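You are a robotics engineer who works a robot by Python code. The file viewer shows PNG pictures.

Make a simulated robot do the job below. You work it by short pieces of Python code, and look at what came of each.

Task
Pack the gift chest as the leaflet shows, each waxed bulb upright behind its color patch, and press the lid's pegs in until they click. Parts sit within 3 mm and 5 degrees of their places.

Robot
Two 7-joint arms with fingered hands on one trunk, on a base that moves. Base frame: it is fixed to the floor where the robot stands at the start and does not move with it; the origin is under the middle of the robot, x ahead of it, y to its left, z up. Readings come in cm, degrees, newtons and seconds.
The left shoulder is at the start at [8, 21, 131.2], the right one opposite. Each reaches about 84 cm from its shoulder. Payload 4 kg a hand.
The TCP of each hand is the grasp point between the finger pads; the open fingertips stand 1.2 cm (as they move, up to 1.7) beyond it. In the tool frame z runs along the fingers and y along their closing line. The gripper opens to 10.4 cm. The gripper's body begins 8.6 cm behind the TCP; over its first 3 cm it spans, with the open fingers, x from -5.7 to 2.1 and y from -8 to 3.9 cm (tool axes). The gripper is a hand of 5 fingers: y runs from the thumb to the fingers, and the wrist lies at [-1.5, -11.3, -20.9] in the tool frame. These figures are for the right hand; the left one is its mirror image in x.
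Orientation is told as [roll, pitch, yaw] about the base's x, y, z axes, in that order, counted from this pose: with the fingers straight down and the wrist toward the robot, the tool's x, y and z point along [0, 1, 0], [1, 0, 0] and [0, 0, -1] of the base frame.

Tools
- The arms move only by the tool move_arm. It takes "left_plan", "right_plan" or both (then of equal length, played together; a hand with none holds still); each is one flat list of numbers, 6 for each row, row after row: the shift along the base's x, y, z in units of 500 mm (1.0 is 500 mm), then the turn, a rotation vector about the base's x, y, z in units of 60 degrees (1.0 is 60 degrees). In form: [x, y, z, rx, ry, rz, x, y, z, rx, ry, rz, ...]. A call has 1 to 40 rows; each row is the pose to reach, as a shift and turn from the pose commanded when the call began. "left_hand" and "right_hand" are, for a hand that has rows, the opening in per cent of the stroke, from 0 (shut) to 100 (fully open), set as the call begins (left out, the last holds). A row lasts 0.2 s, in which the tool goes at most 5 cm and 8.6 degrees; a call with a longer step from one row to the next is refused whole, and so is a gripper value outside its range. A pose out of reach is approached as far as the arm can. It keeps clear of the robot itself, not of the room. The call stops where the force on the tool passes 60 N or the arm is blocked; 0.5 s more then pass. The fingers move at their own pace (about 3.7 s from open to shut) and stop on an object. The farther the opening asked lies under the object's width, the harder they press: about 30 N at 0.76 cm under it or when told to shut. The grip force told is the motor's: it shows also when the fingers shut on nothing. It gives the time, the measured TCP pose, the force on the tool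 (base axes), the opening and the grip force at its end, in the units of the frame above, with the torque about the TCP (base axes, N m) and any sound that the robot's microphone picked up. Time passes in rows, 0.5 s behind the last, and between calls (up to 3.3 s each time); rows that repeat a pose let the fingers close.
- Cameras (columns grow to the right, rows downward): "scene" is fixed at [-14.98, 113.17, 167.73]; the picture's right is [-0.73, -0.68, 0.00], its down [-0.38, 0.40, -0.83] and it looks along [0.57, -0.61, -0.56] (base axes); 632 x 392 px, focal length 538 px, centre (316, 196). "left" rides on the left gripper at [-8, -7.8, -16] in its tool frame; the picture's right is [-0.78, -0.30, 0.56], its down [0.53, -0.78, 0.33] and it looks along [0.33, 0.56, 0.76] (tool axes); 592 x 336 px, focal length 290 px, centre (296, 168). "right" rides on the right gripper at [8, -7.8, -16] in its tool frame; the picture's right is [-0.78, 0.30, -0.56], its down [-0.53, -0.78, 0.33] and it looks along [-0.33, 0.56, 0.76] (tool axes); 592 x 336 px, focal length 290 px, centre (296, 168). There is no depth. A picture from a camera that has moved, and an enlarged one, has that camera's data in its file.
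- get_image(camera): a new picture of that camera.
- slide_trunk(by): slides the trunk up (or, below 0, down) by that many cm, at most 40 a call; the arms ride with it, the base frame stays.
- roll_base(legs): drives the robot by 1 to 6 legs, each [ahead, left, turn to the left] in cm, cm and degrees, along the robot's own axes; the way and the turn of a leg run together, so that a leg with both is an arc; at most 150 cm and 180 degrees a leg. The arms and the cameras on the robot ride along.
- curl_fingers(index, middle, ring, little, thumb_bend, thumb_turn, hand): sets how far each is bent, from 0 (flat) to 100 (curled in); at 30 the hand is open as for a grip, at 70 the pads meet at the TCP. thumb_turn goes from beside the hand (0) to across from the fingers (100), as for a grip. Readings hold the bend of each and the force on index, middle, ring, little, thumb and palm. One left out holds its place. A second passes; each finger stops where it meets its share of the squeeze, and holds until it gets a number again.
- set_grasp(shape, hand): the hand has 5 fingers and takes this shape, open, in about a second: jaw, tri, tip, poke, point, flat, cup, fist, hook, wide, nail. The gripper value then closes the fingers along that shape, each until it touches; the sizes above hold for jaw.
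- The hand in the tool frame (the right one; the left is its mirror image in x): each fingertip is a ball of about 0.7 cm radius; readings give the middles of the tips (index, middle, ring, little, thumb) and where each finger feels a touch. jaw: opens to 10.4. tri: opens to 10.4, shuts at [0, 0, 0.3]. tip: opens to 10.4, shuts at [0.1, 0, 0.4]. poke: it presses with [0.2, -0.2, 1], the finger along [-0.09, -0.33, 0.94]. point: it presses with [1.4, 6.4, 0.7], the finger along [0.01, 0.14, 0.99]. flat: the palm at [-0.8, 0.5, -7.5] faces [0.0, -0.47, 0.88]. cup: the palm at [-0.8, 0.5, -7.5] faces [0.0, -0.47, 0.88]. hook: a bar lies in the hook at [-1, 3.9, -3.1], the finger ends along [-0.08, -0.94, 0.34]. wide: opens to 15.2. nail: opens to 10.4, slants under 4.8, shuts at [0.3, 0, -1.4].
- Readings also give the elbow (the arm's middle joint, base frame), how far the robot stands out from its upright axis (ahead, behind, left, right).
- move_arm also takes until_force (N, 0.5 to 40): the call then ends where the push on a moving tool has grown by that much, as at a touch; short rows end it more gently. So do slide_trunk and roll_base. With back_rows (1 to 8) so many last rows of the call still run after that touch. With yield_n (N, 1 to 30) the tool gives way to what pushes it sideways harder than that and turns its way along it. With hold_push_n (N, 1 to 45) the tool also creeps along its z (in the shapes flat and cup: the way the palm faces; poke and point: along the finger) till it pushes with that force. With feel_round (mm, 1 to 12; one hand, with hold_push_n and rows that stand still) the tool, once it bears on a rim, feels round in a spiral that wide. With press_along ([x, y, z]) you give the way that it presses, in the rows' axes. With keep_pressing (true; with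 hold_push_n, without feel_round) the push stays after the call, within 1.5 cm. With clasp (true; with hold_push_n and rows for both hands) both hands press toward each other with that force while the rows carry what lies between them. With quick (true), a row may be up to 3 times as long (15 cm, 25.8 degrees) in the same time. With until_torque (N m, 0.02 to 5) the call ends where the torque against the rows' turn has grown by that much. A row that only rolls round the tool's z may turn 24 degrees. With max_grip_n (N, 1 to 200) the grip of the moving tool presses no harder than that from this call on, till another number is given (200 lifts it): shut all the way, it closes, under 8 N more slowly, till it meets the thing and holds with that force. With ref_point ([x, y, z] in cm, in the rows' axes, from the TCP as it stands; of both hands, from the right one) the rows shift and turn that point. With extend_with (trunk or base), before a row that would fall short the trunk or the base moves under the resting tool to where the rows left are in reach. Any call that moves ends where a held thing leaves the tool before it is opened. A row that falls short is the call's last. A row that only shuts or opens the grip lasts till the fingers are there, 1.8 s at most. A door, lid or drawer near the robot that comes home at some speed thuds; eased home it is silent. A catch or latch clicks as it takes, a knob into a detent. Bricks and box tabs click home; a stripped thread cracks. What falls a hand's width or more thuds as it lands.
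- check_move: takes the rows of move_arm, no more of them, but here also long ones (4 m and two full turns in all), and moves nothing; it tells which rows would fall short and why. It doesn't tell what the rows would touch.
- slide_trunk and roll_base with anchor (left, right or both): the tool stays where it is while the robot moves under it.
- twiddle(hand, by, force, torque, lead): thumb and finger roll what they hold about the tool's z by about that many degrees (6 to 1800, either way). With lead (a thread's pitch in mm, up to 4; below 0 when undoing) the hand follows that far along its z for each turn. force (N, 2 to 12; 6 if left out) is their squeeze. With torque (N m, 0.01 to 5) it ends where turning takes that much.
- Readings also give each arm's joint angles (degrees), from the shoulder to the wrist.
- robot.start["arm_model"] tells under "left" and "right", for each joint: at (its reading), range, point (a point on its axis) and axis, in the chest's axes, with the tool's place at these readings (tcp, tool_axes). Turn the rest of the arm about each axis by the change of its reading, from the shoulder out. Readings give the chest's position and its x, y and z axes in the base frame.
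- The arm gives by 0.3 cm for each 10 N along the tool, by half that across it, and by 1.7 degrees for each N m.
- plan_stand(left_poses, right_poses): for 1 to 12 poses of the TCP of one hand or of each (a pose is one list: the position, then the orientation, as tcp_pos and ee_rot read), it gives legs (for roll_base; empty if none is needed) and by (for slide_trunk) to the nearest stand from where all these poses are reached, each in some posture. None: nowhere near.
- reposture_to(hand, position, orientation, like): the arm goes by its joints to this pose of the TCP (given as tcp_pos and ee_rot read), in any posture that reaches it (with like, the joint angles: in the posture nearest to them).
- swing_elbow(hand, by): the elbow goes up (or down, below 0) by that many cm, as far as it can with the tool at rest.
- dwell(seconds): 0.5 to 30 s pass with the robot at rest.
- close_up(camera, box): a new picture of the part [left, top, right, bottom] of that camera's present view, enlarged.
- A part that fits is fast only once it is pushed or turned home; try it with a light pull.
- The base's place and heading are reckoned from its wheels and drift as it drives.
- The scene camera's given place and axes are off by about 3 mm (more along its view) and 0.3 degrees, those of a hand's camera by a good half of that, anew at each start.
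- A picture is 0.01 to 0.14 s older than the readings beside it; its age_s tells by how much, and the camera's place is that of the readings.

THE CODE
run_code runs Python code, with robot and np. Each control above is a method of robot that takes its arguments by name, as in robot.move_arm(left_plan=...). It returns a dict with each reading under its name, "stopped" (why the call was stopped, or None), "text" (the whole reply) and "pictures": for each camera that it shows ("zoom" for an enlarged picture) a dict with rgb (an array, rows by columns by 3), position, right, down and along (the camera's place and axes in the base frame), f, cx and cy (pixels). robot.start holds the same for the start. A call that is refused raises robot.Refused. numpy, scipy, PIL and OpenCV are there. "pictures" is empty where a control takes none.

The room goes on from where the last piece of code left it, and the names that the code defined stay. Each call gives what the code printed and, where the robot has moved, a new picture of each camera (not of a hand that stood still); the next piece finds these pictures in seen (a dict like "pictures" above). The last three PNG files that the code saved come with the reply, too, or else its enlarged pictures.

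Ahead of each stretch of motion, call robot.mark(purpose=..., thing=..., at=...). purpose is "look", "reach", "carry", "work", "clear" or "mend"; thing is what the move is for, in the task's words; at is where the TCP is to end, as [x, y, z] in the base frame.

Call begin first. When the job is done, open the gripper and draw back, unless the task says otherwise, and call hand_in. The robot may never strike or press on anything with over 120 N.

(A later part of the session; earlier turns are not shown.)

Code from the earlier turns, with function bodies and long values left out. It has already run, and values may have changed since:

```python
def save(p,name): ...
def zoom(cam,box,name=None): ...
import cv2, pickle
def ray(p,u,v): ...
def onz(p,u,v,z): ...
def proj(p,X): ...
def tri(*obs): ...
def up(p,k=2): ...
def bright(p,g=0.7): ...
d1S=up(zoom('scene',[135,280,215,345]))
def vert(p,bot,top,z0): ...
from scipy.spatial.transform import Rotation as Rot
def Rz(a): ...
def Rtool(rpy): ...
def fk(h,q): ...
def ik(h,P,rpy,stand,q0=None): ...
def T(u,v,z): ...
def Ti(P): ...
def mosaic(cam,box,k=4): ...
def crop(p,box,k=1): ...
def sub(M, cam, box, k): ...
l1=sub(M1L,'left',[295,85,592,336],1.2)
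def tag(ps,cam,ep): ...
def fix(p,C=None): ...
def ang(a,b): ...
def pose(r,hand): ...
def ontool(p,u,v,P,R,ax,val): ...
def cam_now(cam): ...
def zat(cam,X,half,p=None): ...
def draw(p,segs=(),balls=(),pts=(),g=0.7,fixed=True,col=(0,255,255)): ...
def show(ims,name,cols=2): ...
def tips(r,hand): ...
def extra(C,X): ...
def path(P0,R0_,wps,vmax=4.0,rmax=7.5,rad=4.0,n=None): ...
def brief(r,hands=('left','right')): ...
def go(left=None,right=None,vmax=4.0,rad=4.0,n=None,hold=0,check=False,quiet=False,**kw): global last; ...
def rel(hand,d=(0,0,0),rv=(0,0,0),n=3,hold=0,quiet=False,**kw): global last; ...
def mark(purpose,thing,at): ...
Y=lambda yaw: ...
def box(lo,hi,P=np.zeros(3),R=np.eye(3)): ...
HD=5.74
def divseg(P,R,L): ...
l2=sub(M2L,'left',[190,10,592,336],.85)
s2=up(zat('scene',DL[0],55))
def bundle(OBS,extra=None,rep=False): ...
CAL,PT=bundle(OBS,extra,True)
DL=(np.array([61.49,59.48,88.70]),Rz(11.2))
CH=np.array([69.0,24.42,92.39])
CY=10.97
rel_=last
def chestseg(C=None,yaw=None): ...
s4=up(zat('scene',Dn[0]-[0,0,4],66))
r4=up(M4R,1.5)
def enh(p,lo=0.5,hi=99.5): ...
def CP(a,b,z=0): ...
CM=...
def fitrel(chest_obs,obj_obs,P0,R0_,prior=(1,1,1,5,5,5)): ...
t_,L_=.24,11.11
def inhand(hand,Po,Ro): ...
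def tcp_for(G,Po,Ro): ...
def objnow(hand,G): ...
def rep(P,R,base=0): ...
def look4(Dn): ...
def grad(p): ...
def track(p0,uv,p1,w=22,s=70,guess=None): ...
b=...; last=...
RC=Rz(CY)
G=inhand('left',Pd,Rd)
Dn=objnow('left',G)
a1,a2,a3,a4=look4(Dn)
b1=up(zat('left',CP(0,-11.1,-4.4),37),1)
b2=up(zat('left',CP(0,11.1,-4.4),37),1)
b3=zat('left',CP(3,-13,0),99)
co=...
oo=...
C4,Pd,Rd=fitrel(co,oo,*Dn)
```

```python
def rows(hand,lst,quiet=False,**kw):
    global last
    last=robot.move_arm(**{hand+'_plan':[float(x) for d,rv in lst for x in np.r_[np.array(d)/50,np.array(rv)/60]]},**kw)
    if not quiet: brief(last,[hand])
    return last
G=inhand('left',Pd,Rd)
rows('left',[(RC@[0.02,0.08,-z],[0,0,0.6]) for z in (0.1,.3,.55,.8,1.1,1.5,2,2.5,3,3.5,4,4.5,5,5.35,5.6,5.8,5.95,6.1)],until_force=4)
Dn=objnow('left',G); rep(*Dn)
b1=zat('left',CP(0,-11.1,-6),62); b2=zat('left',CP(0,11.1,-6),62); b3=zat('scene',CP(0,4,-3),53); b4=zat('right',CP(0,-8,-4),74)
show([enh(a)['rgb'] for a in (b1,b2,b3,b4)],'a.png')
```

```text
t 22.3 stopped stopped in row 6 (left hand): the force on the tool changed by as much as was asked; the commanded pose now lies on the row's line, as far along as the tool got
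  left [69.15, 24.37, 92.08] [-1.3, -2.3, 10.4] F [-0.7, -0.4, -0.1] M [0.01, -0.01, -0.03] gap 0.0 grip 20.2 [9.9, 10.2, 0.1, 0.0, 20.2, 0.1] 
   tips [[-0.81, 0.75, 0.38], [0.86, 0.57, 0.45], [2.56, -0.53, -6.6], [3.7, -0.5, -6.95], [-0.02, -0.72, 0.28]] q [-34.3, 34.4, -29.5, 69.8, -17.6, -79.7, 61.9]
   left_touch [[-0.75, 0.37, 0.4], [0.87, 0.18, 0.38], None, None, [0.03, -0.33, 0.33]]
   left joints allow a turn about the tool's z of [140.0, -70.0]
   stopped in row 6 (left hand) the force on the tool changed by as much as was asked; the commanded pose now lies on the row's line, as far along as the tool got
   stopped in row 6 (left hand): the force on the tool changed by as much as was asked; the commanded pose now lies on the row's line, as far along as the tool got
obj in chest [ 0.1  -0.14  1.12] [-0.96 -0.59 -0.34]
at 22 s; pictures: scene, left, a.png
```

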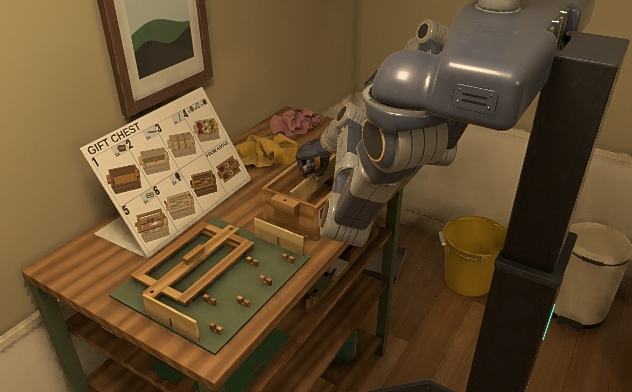

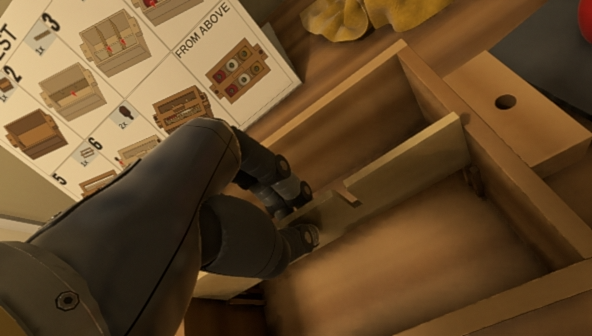

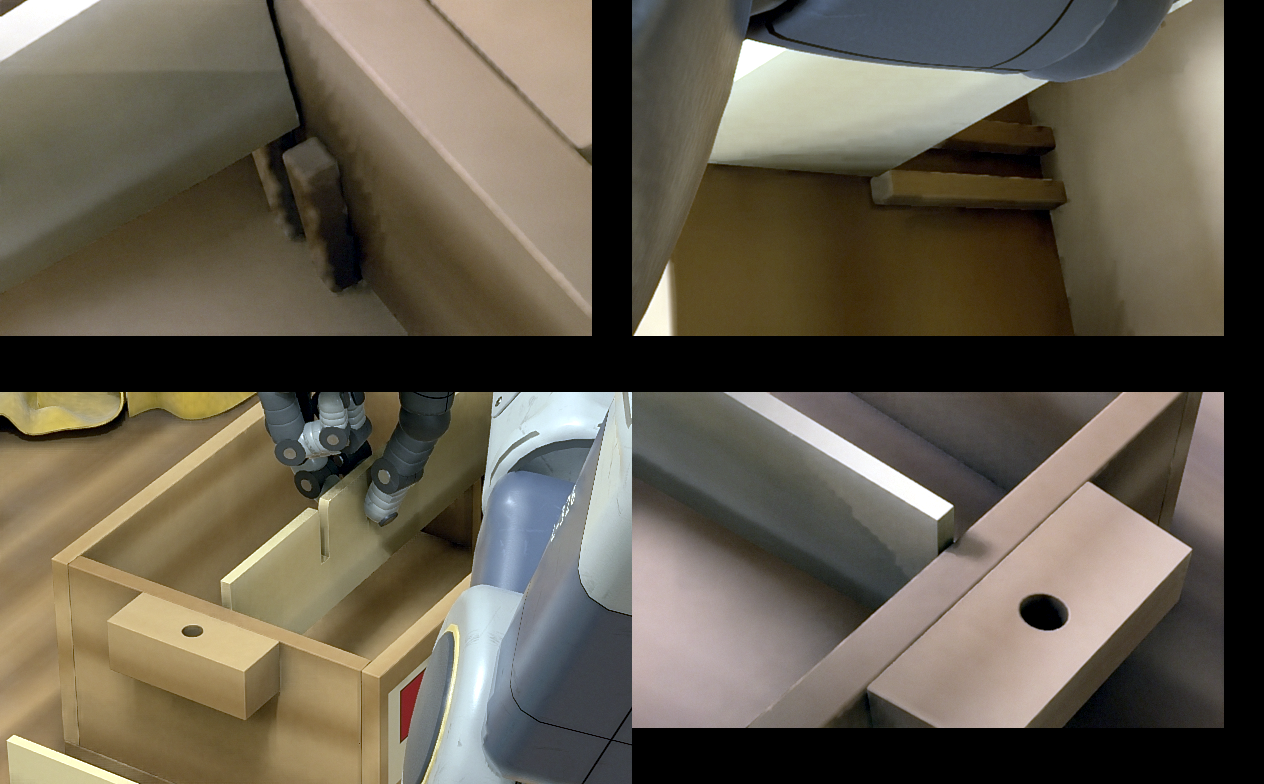

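```python
c1=zat('left',CP(0,-12,-1.5),74); c2=zat('left',CP(0,-11.1,-4.4),25); c3=zat('scene',CP(0,11,0),27)
show([enh(c1)['rgb'],enh(c2)['rgb'],enh(c3)['rgb']],'a.png')
for u,v in [(954-632,505-392),(937-632,519-392)]: print([Rz(-CY)@(onz(fix(b4,C4),u,v,CH[2]+z)-CH) for z in (1.1,1.3)])
```

```text
[array([  0.51, -11.11,   1.1 ]), array([  0.41, -11.18,   1.3 ])]
[array([  0.03, -11.1 ,   1.1 ]), array([ -0.08, -11.17,   1.3 ])]
at 22 s; pictures: a.png
```

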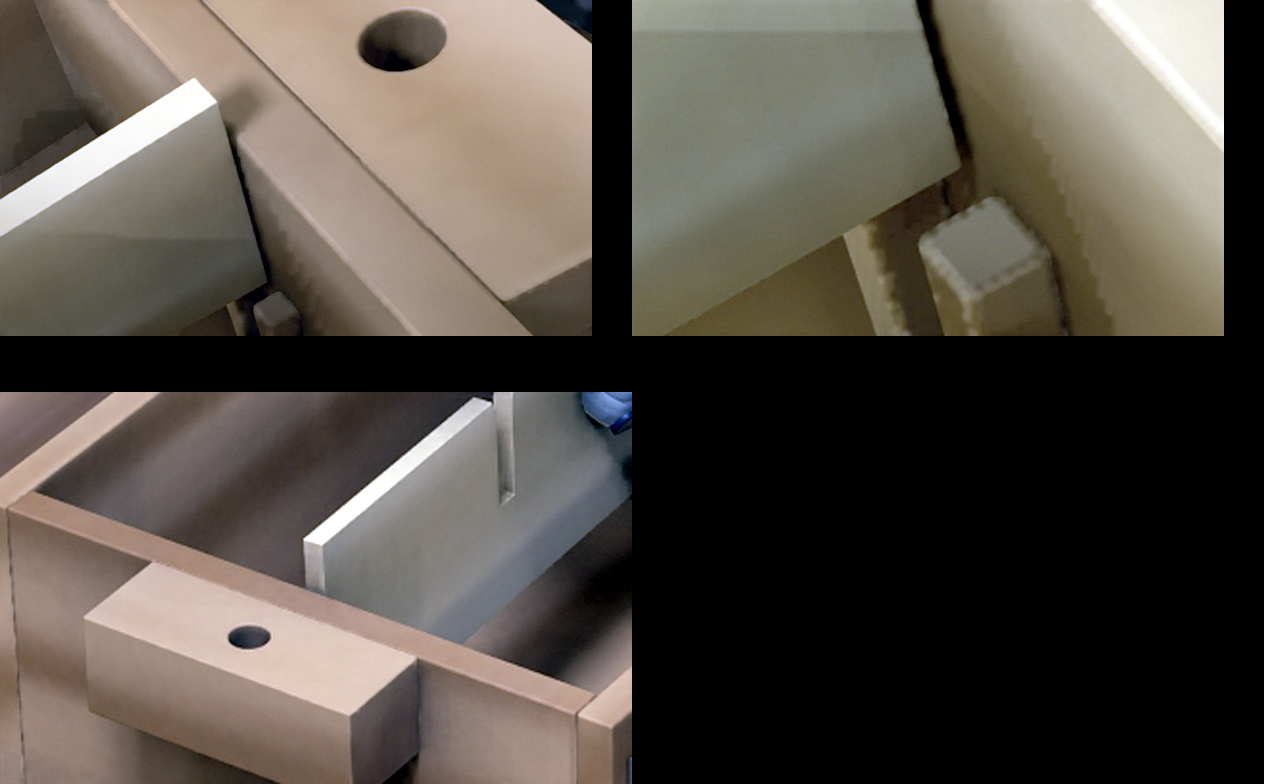

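```python
lst=[(RC@[-0.06,0,-0.0],[0,0,-0.3]),(RC@[-0.11,0,-0.05],[0,0,-0.55])]+[(RC@[-0.12,0,-z],[0,0,-0.6]) for z in (.15,.3,.55,.9,1.3,1.8,2.3,2.8,3.3,3.8,4.3,4.65,4.9,5.1,5.25,5.4)]
rows('left',lst,until_force=5)
Dn=objnow('left',G); rep(*Dn)
b1=zat('left',CP(0,-11.1,-6),62); b2=zat('left',CP(0,11.1,-6),62); b3=zat('scene',CP(0,4,-3),53); b4=zat('right',CP(0,-8,-4),74)
show([enh(a)['rgb'] for a in (b1,b2,b3,b4)],'a.png')
```

```text
t 23.9 stopped stopped in row 6 (left hand): the force on the tool changed by as much as was asked; the commanded pose now lies on the row's line, as far along as the tool got
  left [68.91, 24.27, 92.03] [-1.2, -2.3, 9.9] F [0.0, 0.2, 0.1] M [0.0, 0.02, 0.0] gap 0.0 grip 19.9 [10.3, 9.7, 0.1, 0.0, 20.3, 0.0] 
   tips [[-0.81, 0.75, 0.38], [1.07, 0.61, 0.37], [2.56, -0.53, -6.6], [3.7, -0.5, -6.95], [-0.02, -0.72, 0.28]] q [-34.1, 34.0, -29.5, 70.2, -17.5, -79.5, 61.3]
   left_touch [[-0.84, 0.29, 0.49], [1.11, 0.22, 0.42], None, None, [-0.02, -0.25, 0.35]]
   left joints allow a turn about the tool's z of [140.0, -70.0]
   stopped in row 6 (left hand) the force on the tool changed by as much as was asked; the commanded pose now lies on the row's line, as far along as the tool got
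   stopped in row 6 (left hand): the force on the tool changed by as much as was asked; the commanded pose now lies on the row's line, as far along as the tool got
obj in chest [-0.15 -0.2   1.07] [-0.86 -0.59 -0.84]
at 24 s; pictures: scene, a.png
```

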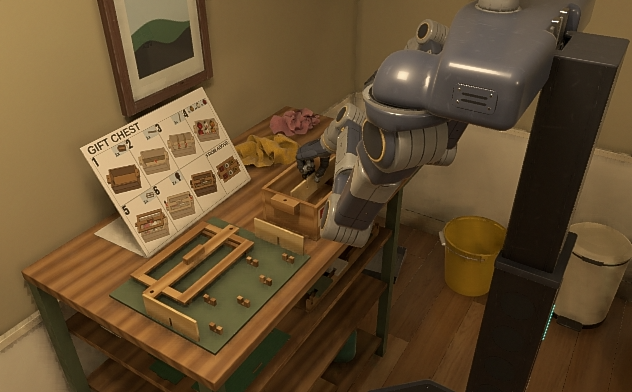

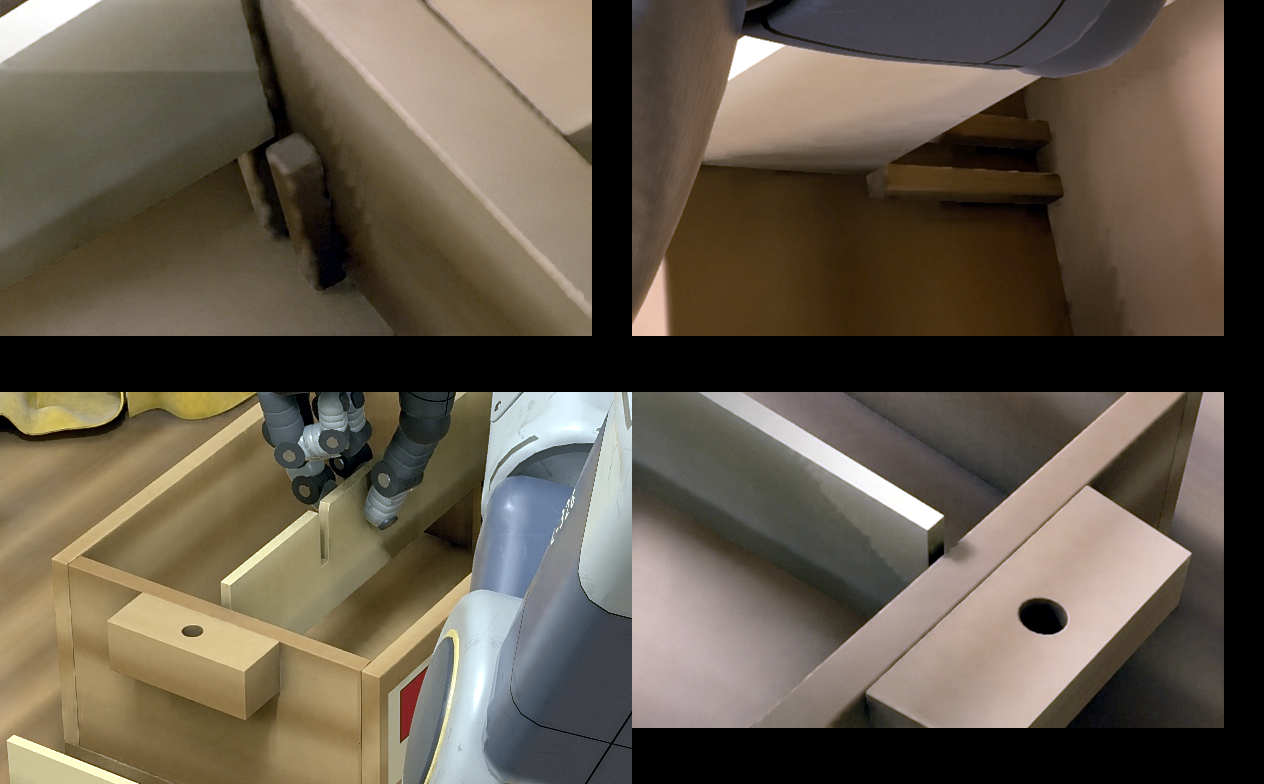

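```python
c1=zat('left',CP(0,11.1,-4.4),20); c2=zat('left',CP(0,-11.1,-4.4),20); c3=zat('scene',CP(0,11,0),27); c4=zat('left',CP(0,-12,-1.5),74)
def loge(p):
    a=np.log(p['rgb'].astype(float).mean(2)+3); a=cv2.GaussianBlur(a,(0,0),1); l,h_=np.percentile(a,[1,99]); return np.repeat((np.clip((a-l)/(h_-l),0,1)*255).astype(np.uint8)[...,None],3,2)
show([loge(c1),loge(c2),enh(c3)['rgb'],enh(c4)['rgb']],'a.png')
for u,v in [(944-632,517-392),(926-632,531-392)]: print([Rz(-CY)@(onz(fix(b4,C4),u,v,CH[2]+z)-CH) for z in (1.1,1.3)])
```

```text
[array([  0.21, -11.08,   1.1 ]), array([  0.11, -11.15,   1.3 ])]
[array([ -0.29, -11.06,   1.1 ]), array([ -0.39, -11.13,   1.3 ])]
at 24 s; pictures: a.png
```

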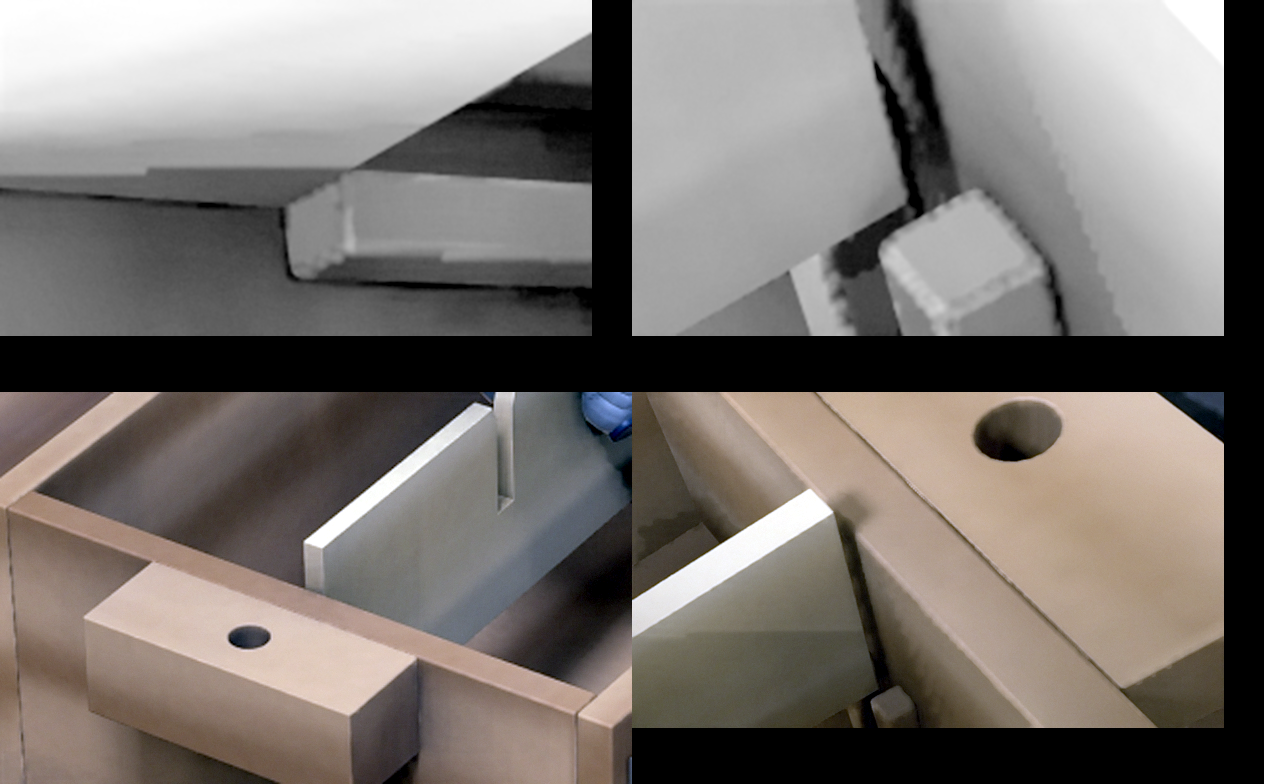

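```python
co=[(c3,'holeL',249,637-392),(c3,'earLB',83,617-392),(c3,'earLF',350,715-392),(b4,'holeR',1043.5-632,616-392),(b4,'earRB',1191-632,553-392),(b4,'topBR',0,0),(c4,'holeR',1018-632,429-392)]
co.pop(5)
oo=[(c4,(t_,-L_,0),811-632,489-392),(c4,(-t_,-L_,0),833-632,512-392),(c2,(-t_,-L_+.05,-HD),907-632,204),(c1,((-t_,L_,0),(-t_,L_-.05,-HD)),270,206),(c1,((-t_,0,-HD),(-t_,L_,-HD)),380,153),(c1,((-t_,0,-HD),(-t_,L_,-HD)),590,33),
(c3,(t_,L_,0),303,542-392),(c3,(-t_,L_,0),323,548-392),(b4,(t_,-L_,0),944-632,517-392),(b4,(-t_,-L_,0),926-632,531-392)]
C4,Pd,Rd=fitrel(co,oo,*Dn)
for j in (1,-1): print('bottom',Rz(-CY)@(Pd+Rd@[0,j*L_,-HD]-CH))
f2=fix(c2,C4);f1=fix(c1,C4)
print('right front guide top',[Rz(-CY)@(onz(f2,u-632,v,CH[2]-4.45)-CH) for u,v in [(880,248),(975,186),(1050,265),(948,322)]])
print('left front guide top',[Rz(-CY)@(onz(f1,u,v,CH[2]-4.45)-CH) for u,v in [(287,208),(350,170),(350,255),(292,278)]])
for u,v in [(500,176),(500,104)]: print(ontool(f1,u,v,CH,RC,1,10.72))
print(ontool(f2,835-632,290,CH,RC,1,-10.72),ontool(f2,892-632,300,CH,RC,1,-10.72))
```

```text
res [0.2 0.8 0.1 1.3 0.5 1.2 3.4 3.4 1.3 0.6 0.1 0.7 0.5 1.4 1.7 0.4]
in chest frame [-0.04  0.03  1.09] rpy [ 0.13 -0.68  0.3 ] sd [0.02 0.01 0.03 0.1  0.22 0.08] cam [ 0.01  0.02  0.   -0.01  0.    0.    0.23  0.06  0.08 -0.09 -0.04  0.06
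 -0.02  0.03 -0.04 -0.02 -0.04 -0.02]
bottom [-0.03 11.16 -4.63]
bottom [  0.08 -11.06  -4.68]
right front guide top [array([ -0.36, -10.79,  -4.45]), array([ -0.32, -11.23,  -4.45]), array([ -0.79, -11.25,  -4.45]), array([ -0.79, -10.8 ,  -4.45])]
left front guide top [array([-0.35, 10.94, -4.45]), array([-0.34, 10.42, -4.45]), array([-0.78, 10.52, -4.45]), array([-0.73, 10.98, -4.45])]
[-0.19 10.72 -6.06]
[ 0.26 10.72 -6.17]
[  0.1  -10.72  -5.75] [ -0.51 -10.72  -4.65]
at 24 s; pictures: none, as the robot has not moved
```

```python
G=inhand('left',Pd,Rd)
mark('work','long divider',[69.0,24.35,87.0])
lst=[(RC@[0.04,0,-z],[0,0,-0.15]) for z in (.1,.25,.4,.6,.8,1.0,1.3,1.7,2.2,2.7,3.2,3.7,4.2,4.6,4.9,5.1,5.25,5.4)]
rows('left',lst,until_force=12)
Dn=objnow('left',G); rep(*Dn)
c1=zat('left',CP(0,11.1,-6),37); c2=zat('left',CP(0,-11.1,-6),37); b3=zat('scene',CP(0,4,-3),53); b4=zat('right',CP(0,-8,-4),74)
show([loge(c1),loge(c2),enh(b3)['rgb'],enh(b4)['rgb']],'a.png')
```

```text
t 26.2 stopped stopped in row 9 (left hand): the force on the tool changed by as much as was asked; the commanded pose now lies on the row's line, as far along as the tool got
  left [69.06, 24.32, 91.36] [-1.2, -2.5, 10.0] F [0.1, -0.9, 1.9] M [0.01, 0.02, 0.02] gap 0.0 grip 19.5 [10.6, 10.6, 0.0, 0.0, 20.6, 0.0] 
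   tips [[-0.81, 0.75, 0.38], [1.07, 0.61, 0.37], [2.56, -0.53, -6.6], [3.7, -0.5, -6.95], [0.08, -0.72, 0.31]] q [-34.3, 33.9, -29.4, 68.9, -17.8, -78.2, 61.9]
   left_touch [[-0.77, 0.35, 0.43], [1.05, 0.23, 0.38], None, None, [0.09, -0.3, 0.28]]
   left joints allow a turn about the tool's z of [140.0, -70.0]
   stopped in row 9 (left hand) the force on the tool changed by as much as was asked; the commanded pose now lies on the row's line, as far along as the tool got
   stopped in row 9 (left hand): the force on the tool changed by as much as was asked; the commanded pose now lies on the row's line, as far along as the tool got
obj in chest [0.11 0.06 0.42] [ 0.12 -0.88  0.4 ]
at 26 s; pictures: scene, left, a.png
```

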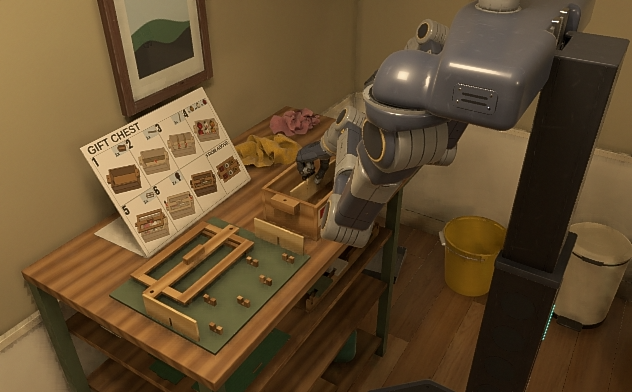

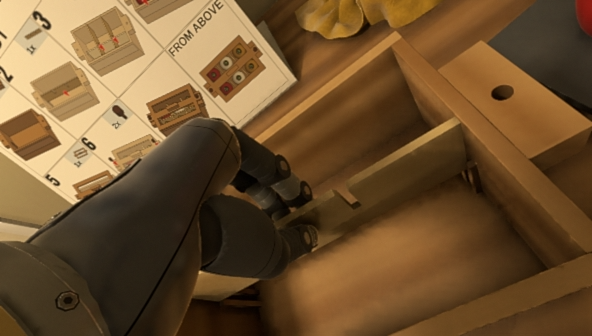

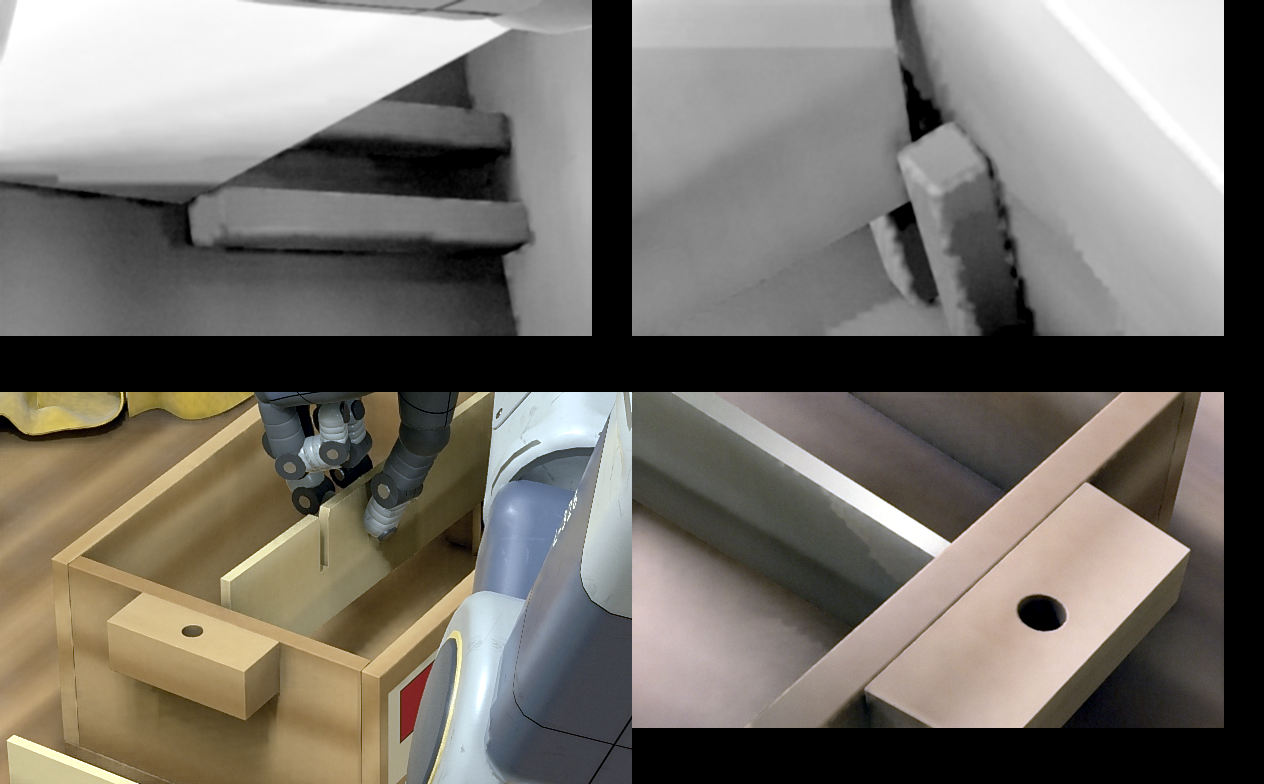

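```python
lst=[(RC@[0.0,0,.2],RC@[-.7,0,0]),(RC@[0.02,0,.35],RC@[-1.4,0,-.1]),(RC@[0.04,0,.35],RC@[-1.7,0,-.25]),(RC@[0.06,0,.33],RC@[-1.9,0,-.4]),(RC@[0.08,0,.3],RC@[-2.1,0,-.55]),(RC@[0.10,0,.26],RC@[-2.3,0,-.7]),(RC@[0.11,0,.15],RC@[-2.7,0,-.75]),(RC@[0.11,0,0],RC@[-3.2,0,-.75])]
rows('left',lst,until_force=7)
c1=zat('left',CP(0,11.1,-6),37); c2=zat('left',CP(0,-11.1,-6),37); b3=zat('scene',CP(0,4,-3),53); b4=zat('right',CP(0,-8,-4),74)
show([loge(c1),loge(c2),enh(b3)['rgb'],enh(b4)['rgb']],'a.png')
```

```text
t 28.2 stopped None
  left [69.09, 24.39, 91.3] [-4.3, -2.3, 9.1] F [0.0, 0.0, 0.4] M [0.03, 0.01, 0.05] gap 0.0 grip 19.9 [11.4, 8.8, 0.0, 0.1, 20.2, 0.0] 
   tips [[-0.81, 0.75, 0.38], [1.07, 0.61, 0.37], [2.56, -0.53, -6.6], [3.7, -0.5, -6.95], [0.12, -0.88, 0.31]] q [-32.6, 31.7, -28.8, 71.4, -16.6, -75.2, 60.9]
   left_touch [[-0.78, 0.18, 0.37], [1.11, 0.15, 0.34], None, None, [0.03, -0.31, 0.33]]
   left joints allow a turn about the tool's z of [140.0, -80.0]
   chest axes: [[0.9807, 0.1955, -0.0021], [-0.1955, 0.9807, 0.0013], [0.0024, -0.0009, 1.0]]
at 28 s; pictures: scene, left, a.png
```

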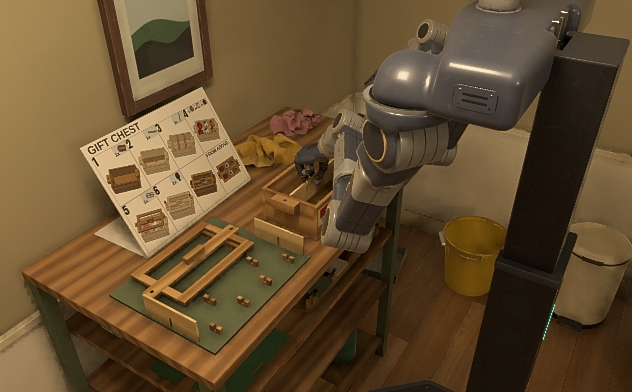

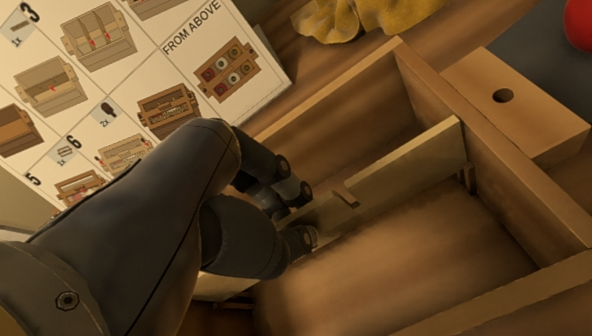

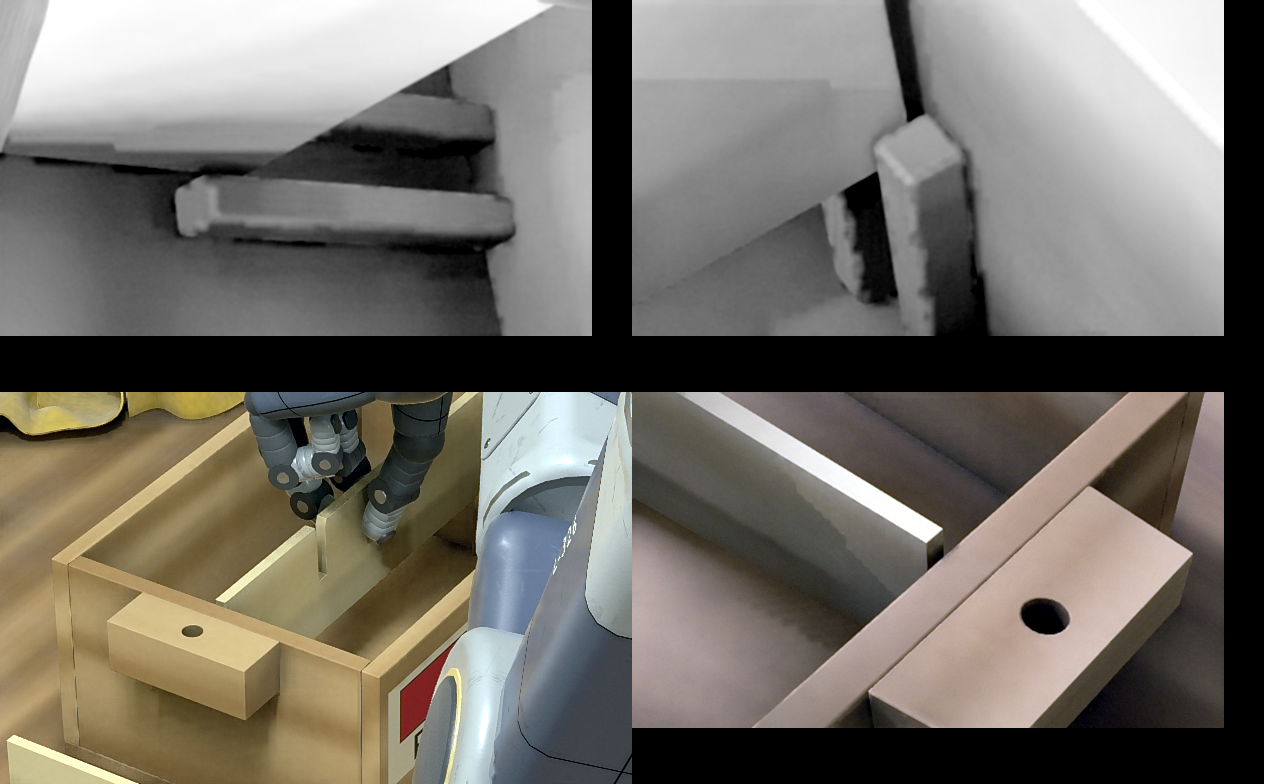

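```python
lst=[(RC@[-0.02,0,-z],RC@[0.8,0,0.2]*min(1,z/.8)) for z in (.3,.8,1.3,1.8,2.3,2.8,3.3,3.7,4.0,4.2,4.35,4.5,4.65,4.8)]
rows('left',lst,until_force=7)
c1=zat('left',CP(0,11.1,-7),49); c2=zat('left',CP(0,-11.1,-7),49); b3=zat('scene',CP(0,0,-4),53); b4=zat('right',CP(0,-8,-4),74)
show([loge(c1),loge(c2),enh(b3)['rgb'],enh(b4)['rgb']],'a.png')
```

```text
t 31.9 stopped stopped in row 14 (left hand): the force on the tool changed by as much as was asked; the commanded pose now lies on the row's line, as far along as the tool got
  left [69.11, 24.45, 86.83] [-3.6, -2.3, 9.0] F [0.4, -0.5, 1.3] M [0.01, -0.02, 0.06] gap 0.0 grip 20.0 [11.3, 9.0, 0.0, 0.0, 20.1, 0.0] 
   tips [[-0.83, 0.63, 0.21], [1.12, 0.45, 0.44], [2.56, -0.53, -6.6], [3.7, -0.5, -6.95], [0.15, -0.79, 0.32]] q [-33.6, 30.6, -29.4, 64.5, -18.7, -68.9, 64.6]
   left_touch [[-0.82, 0.2, 0.28], [1.09, 0.1, 0.26], None, None, [0.2, -0.41, 0.28]]
   left joints allow a turn about the tool's z of [130.0, -70.0]
   stopped in row 14 (left hand) the force on the tool changed by as much as was asked; the commanded pose now lies on the row's line, as far along as the tool got
   stopped in row 14 (left hand): the force on the tool changed by as much as was asked; the commanded pose now lies on the row's line, as far along as the tool got
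at 32 s; pictures: scene, left, a.png
```

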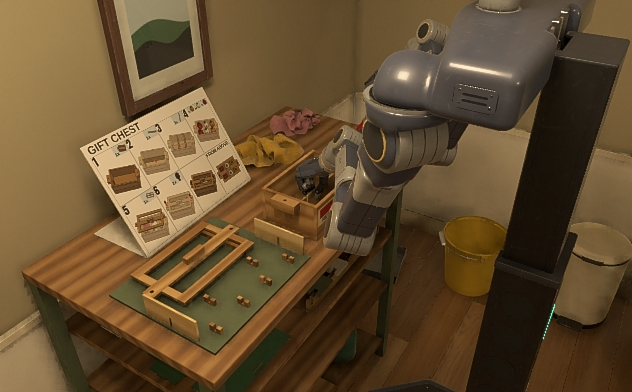

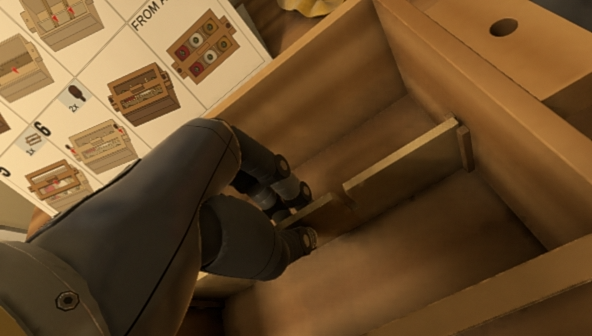

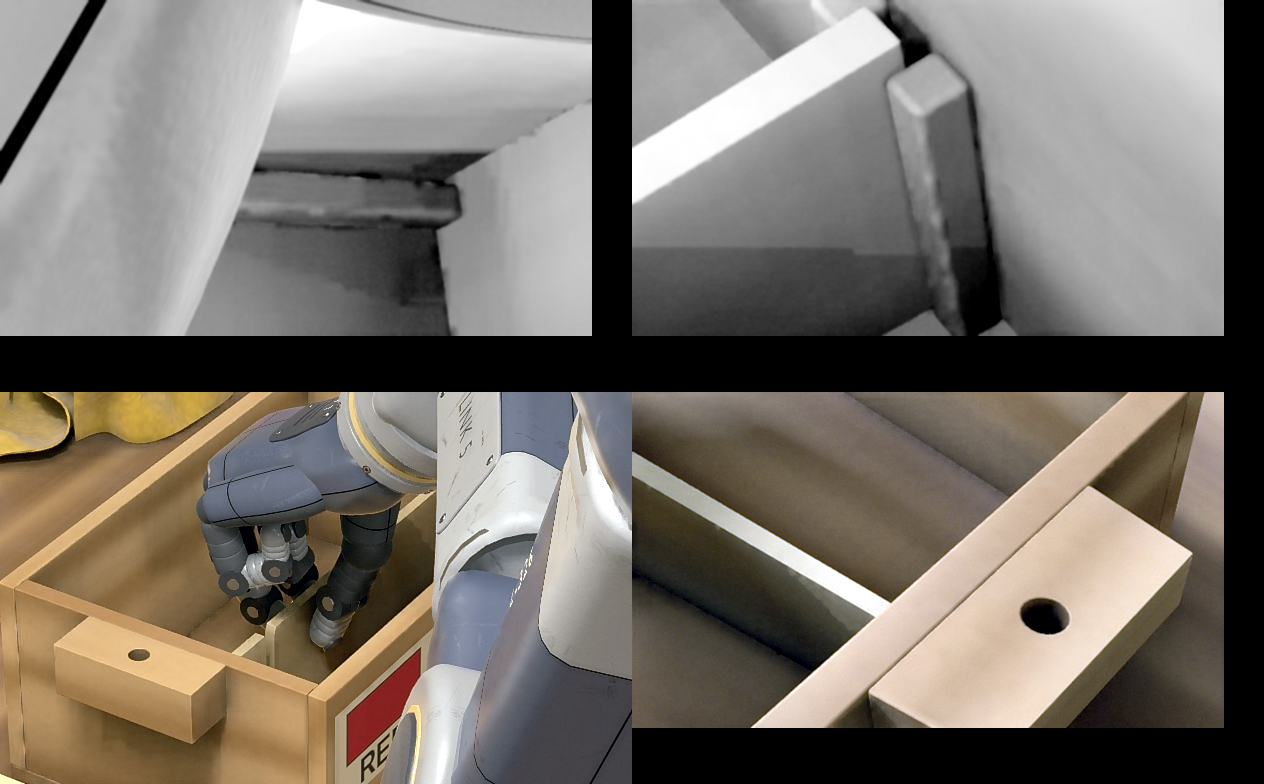

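```python
P2,R2=np.array([61.39,59.64,90.72]),Rtool([-0.1,0.1,11.2])
for n,u,v in [('idx PIP',299,466),('idx DIP',374,547)]: print(n,[ontool(fix(l2),u,v,P2,R2,0,x) for x in (-1.7,-2.0)])
print('thumb IP',ontool(fix(l2),426,864,P2,R2,0,-1.0))
for n,u,v,x in [('lit PIP',361,266,5.3),('lit DIP',468,268,4.8),('mid DIP',430,297,1.6),('thumb IP',713,327,1.0),('lit MCP edge',292,95,4.3),('thumb MCP edge',826,190,0)]: print(n,ontool(fix(s2),u,v,P2,R2,0,x))
P4,R4=pose(rel_,'left')
for n,u,v,x in [('lit PIP',500,221,5.3),('ring PIP edge',452,195,2.9),('ring PIP low',472,222,2.9),('ring DIP edge',634,180,2.5),('mid DIP',524,293,1.9),('lit MCP edge',440,80,4.5)]: print(n,ontool(fix(s4),u,v,P4,R4,0,x))
D2=(np.mean([PT[k] for k in ('d2_BL','d2_BR','d2_FL','d2_FR')],0),Rz(11.17-90)); print(D2[0],Rz(-CY)@(D2[0]-CH))
f=fix(d1S); q=np.array([onz(f,u+.5,v+.5,88.3) for u,v in [(237,181),(259,163),(894,497),(874,517)]]); print(q,q.mean(0),ang(q[:2].mean(0),q[2:].mean(0)))
```

```text
idx PIP [array([-1.7 ,  4.34, -2.66]), array([-2.  ,  3.8 , -3.26])]
idx DIP [array([-1.7 ,  3.19, -0.65]), array([-2.  ,  2.69, -1.34])]
thumb IP [-1.   -3.25 -1.64]
lit PIP [ 5.3   1.17 -4.51]
lit DIP [ 4.8  -1.02 -5.08]
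mid DIP [ 1.6   3.41 -0.16]
thumb IP [ 1.   -3.25 -1.95]
lit MCP edge [ 4.3   3.37 -6.88]
thumb MCP edge [ 0.   -5.46 -5.48]
lit PIP [ 5.3   0.6  -4.87]
ring PIP edge [ 2.9   3.78 -3.59]
ring PIP low [ 2.9   3.15 -2.95]
ring DIP edge [ 2.5  -1.76 -5.47]
mid DIP [ 1.9   2.19 -0.58]
lit MCP edge [ 4.5   2.94 -7.98]
[63.59 42.87 88.3 ] [-1.8  19.14 -4.09]
[[67.28 78.16 88.3 ]
 [67.39 77.66 88.3 ]
 [53.07 74.76 88.3 ]
 [52.95 75.24 88.3 ]] [60.17 76.45 88.3 ] (np.float64(11.490260028615708), np.float64(14.615783532099712))
at 32 s; pictures: none, as the robot has not moved
```

```python
def go(left=None,right=None,vmax=4.0,rad=4.0,n=None,hold=0,pre=0,check=False,quiet=False,**kw):
    global last
    W={h:w for h,w in (('left',left),('right',right)) if w is not None}
    m=max(len(path(*pose(last,h),w,vmax,rad=rad,n=n)) for h,w in W.items())
    a={}
    for h,w in W.items():
        rw=path(*pose(last,h),w,vmax,rad=rad,n=m); rw=np.vstack([np.zeros((pre,6)),rw]+[rw[-1:]]*hold); a[h+'_plan']=[float(x) for x in rw.ravel()]
    if check:
        t=robot.check_move(**a)['text']; print(m,t.splitlines()[0] if t.startswith('every row') else t); return t.startswith('every row')
    last=robot.move_arm(**a,**kw)
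    if not quiet: brief(last,list(W))
    return last
def brief(r,hands=('left','right')):
    print('t',r['t'],'stopped',r['stopped'])
    for hd in hands: print(' ',hd,r[hd+'_tcp_pos'],r[hd+'_ee_rot'],'F',r[hd+'_ft_force'],'M',r[hd+'_moment'],'gap',r[hd+'_finger_gap'],'grip',r[hd+'_finger_force'],r[hd+'_finger forces'],'\n   tips',[r[hd+'_fingertips'][i] for i in (0,1,4)],'q',r[hd+'_joint angles'])
    known=set(robot.start.keys())
    for k in r:
        if k not in known and 'joints allow' not in k and not k.startswith('stopped'): print('  ',k,r[k])
def crossgrip(C,yaw):
    R=Rz(yaw)@Rot.from_euler('x',-2,degrees=True).as_matrix()@Y(-90)
    return np.array(C)+Rz(yaw)@[-4.1,0,-1.3],R
gP,gR=crossgrip(D2[0],11.17); print(gP,gR@[0,0,1])
P,R=pose(last,'left')
w=[(P+[0,0,4.5],R),(P+[-1,2,10],Y(-15)),(np.r_[gP[:2]+[0,-1],97],Y(-70)),(gP+[0,0,3.3],gR)]
if go(left=w,check=True):
    mark('clear','long divider',P+[0,0,4.5])
    rel('left',n=1,left_hand=22)
    mark('reach','cross divider',gP)
    go(left=w,rad=3)
```

```text
[59.57 42.08 87.  ] [ 0.01 -0.03 -1.  ]
16 every row is in reach
t 33.4 stopped None
  left [69.06, 24.47, 86.78] [-3.6, -2.3, 8.9] F [-1.0, 0.1, 0.0] M [-0.01, -0.01, 0.01] gap 2.16 grip 0.0 [0.1, 0.0, 0.0, 0.0, 0.0, 0.0] 
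   tips [[-0.88, 1.77, 0.46], [0.95, 1.8, 0.37], [0.08, -1.96, 0.26]] q [-33.5, 30.4, -29.4, 64.6, -18.8, -68.8, 64.5]
   left_mean force [0.31, 0.02, 0.58]
   right_mean force [-0.02, -0.09, 0.15]
t 37.1 stopped None
  left [59.66, 42.02, 90.21] [0.0, -2.2, -78.4] F [-0.1, -0.3, 0.6] M [-0.01, 0.01, -0.01] gap 2.16 grip 0.0 [0.1, 0.1, 0.0, 0.0, 0.1, 0.0] 
   tips [[-0.88, 1.77, 0.46], [0.95, 1.8, 0.37], [0.01, -2.03, 0.27]] q [10.5, 16.1, -22.9, 88.9, 44.4, -92.1, -71.2]
at 37 s; pictures: scene, left
```

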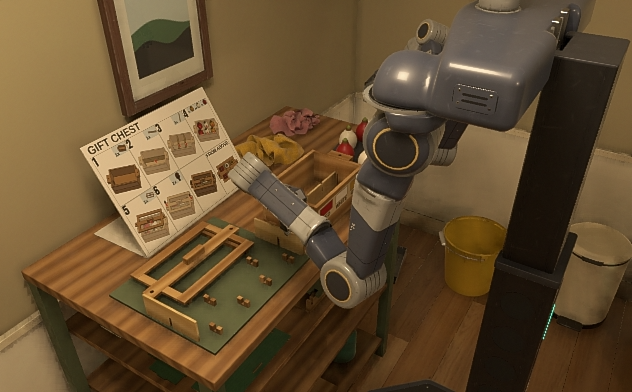

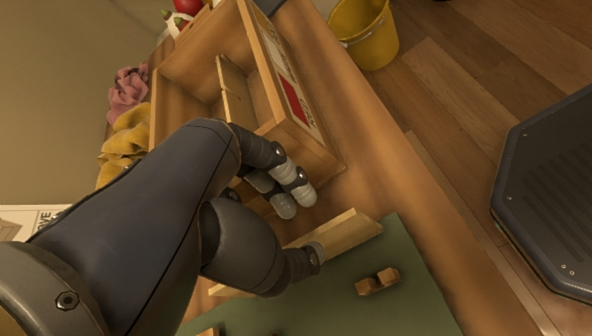

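```python
D2=(D2[0],Rz(11.17-90))
l5=up(zoom('left',[190,120,410,310]),2); l5['cam']='left'
show(draw(l5,segs=divseg(*D2,14.6),balls=[(t,.7) for t in tips(last,'left')[[0,1,4]]],pts=[CP(*CM[k]) for k in CM]+[PT['gmFR'],PT['botFL']]),'a.png')
s5=up(zat('scene',CP(0,0,-3),53)); show(draw(s5,segs=divseg(CP(0.04,0,-3.92),RC,22.22)[:0],pts=[CP(*CM[k]) for k in CM]+[CP(0.04+i*.24,-11.11,-3.92) for i in (1,-1)]),'b.png')
f=fix(l1); print([Rz(-11.2)@(onz(f,u,v,88.70)-DL[0]) for u,v in [(559,961),(568,978),(589,947),(598,965),(855,832),(867,849),(888,820),(900,838)]])
```

```text
[array([0.23, 4.22, 0.  ]), array([-0.19,  4.22,  0.  ]), array([0.25, 3.39, 0.  ]), array([-0.19,  3.4 ,  0.  ]), array([ 0.24, -3.38,  0.  ]), array([-0.18, -3.39,  0.  ]), array([ 0.2 , -4.13,  0.  ]), array([-0.24, -4.12,  0.  ])]
at 37 s; pictures: a.png, b.png
```

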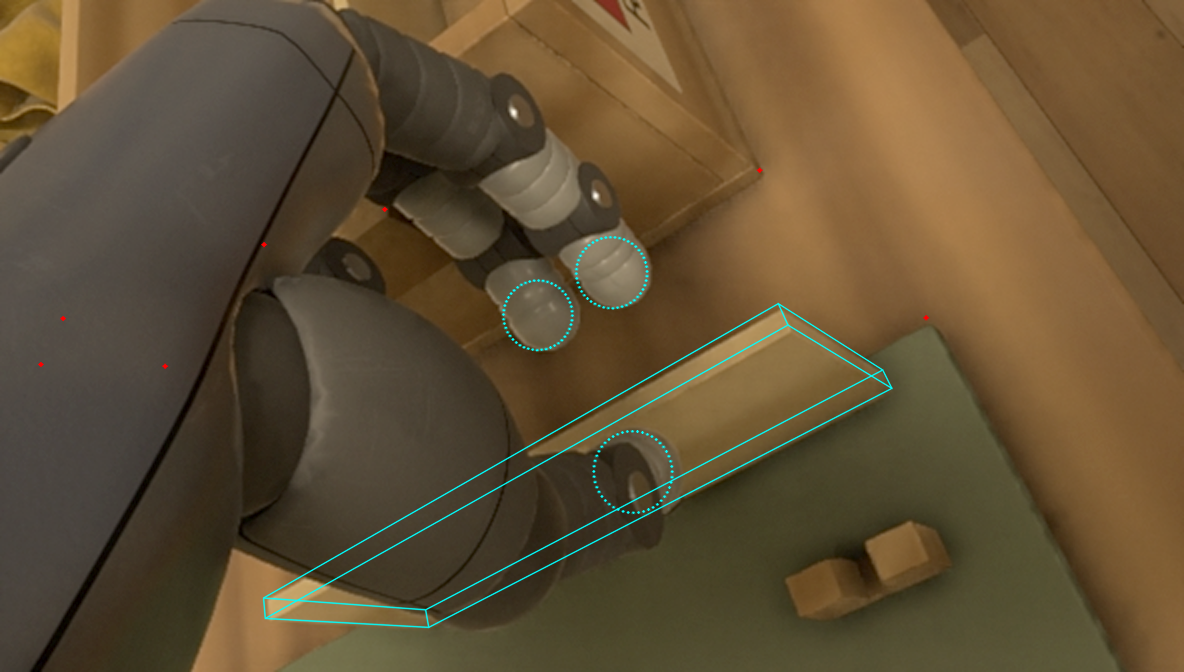

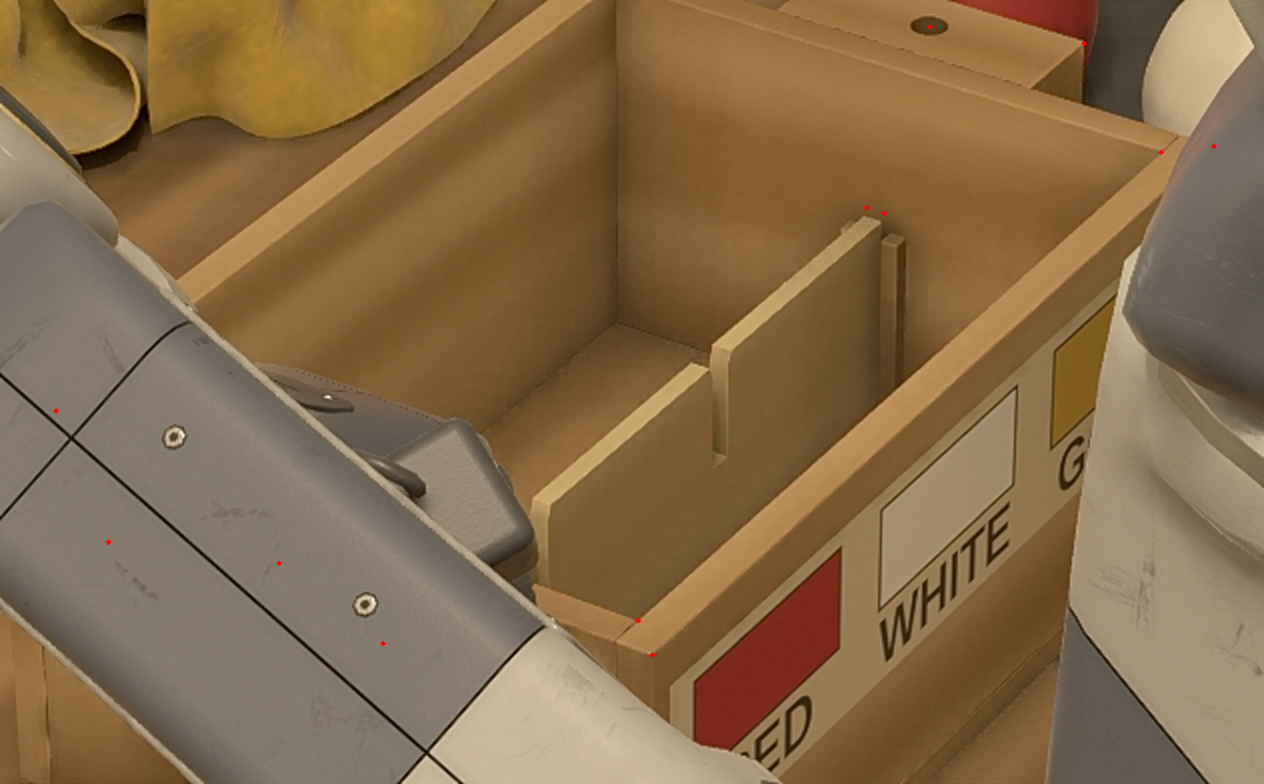

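```python
go(left=[(gP+[-0.01,0.05,0],gR)],vmax=2,until_force=5)
if last['stopped'] is None:
    rel('left',n=1,left_hand=0,max_grip_n=14)
l5=up(zoom('left',[190,120,410,310]),2); l5['cam']='left'
show(draw(l5,segs=divseg(*D2,14.6),pts=[CP(*CM[k]) for k in CM]+[PT['gmFR'],PT['botFL']]),'a.png')
```

```text
t 38.9 stopped None
  left [59.5, 41.98, 87.18] [-0.1, -2.2, -79.0] F [-0.5, -0.4, 0.1] M [-0.03, 0.0, 0.04] gap 2.16 grip 0.1 [0.0, 0.1, 0.1, 0.0, 0.0, 0.1] 
   tips [[-0.88, 1.77, 0.46], [0.95, 1.8, 0.37], [0.02, -1.87, 0.3]] q [10.5, 14.6, -23.1, 84.4, 43.8, -88.2, -75.6]
t 40.6 stopped None
  left [59.53, 42.01, 87.18] [-0.1, -2.2, -79.0] F [0.1, -0.3, 0.4] M [0.0, -0.02, 0.0] gap 0.01 grip 14.1 [6.3, 6.9, 0.1, 0.0, 13.2, 0.0] 
   tips [[-0.88, 0.8, 0.4], [0.77, 0.87, 0.42], [0.0, -0.66, 0.34]] q [10.5, 14.6, -23.1, 84.3, 43.8, -88.2, -75.6]
   left_mean force [-0.02, -0.03, 0.17]
   left_touch [[-0.91, 0.36, 0.48], [0.78, 0.46, 0.4], None, None, [0.02, -0.13, 0.35]]
   right_mean force [0.22, -0.02, 0.0]
at 41 s; pictures: scene, left, a.png
```

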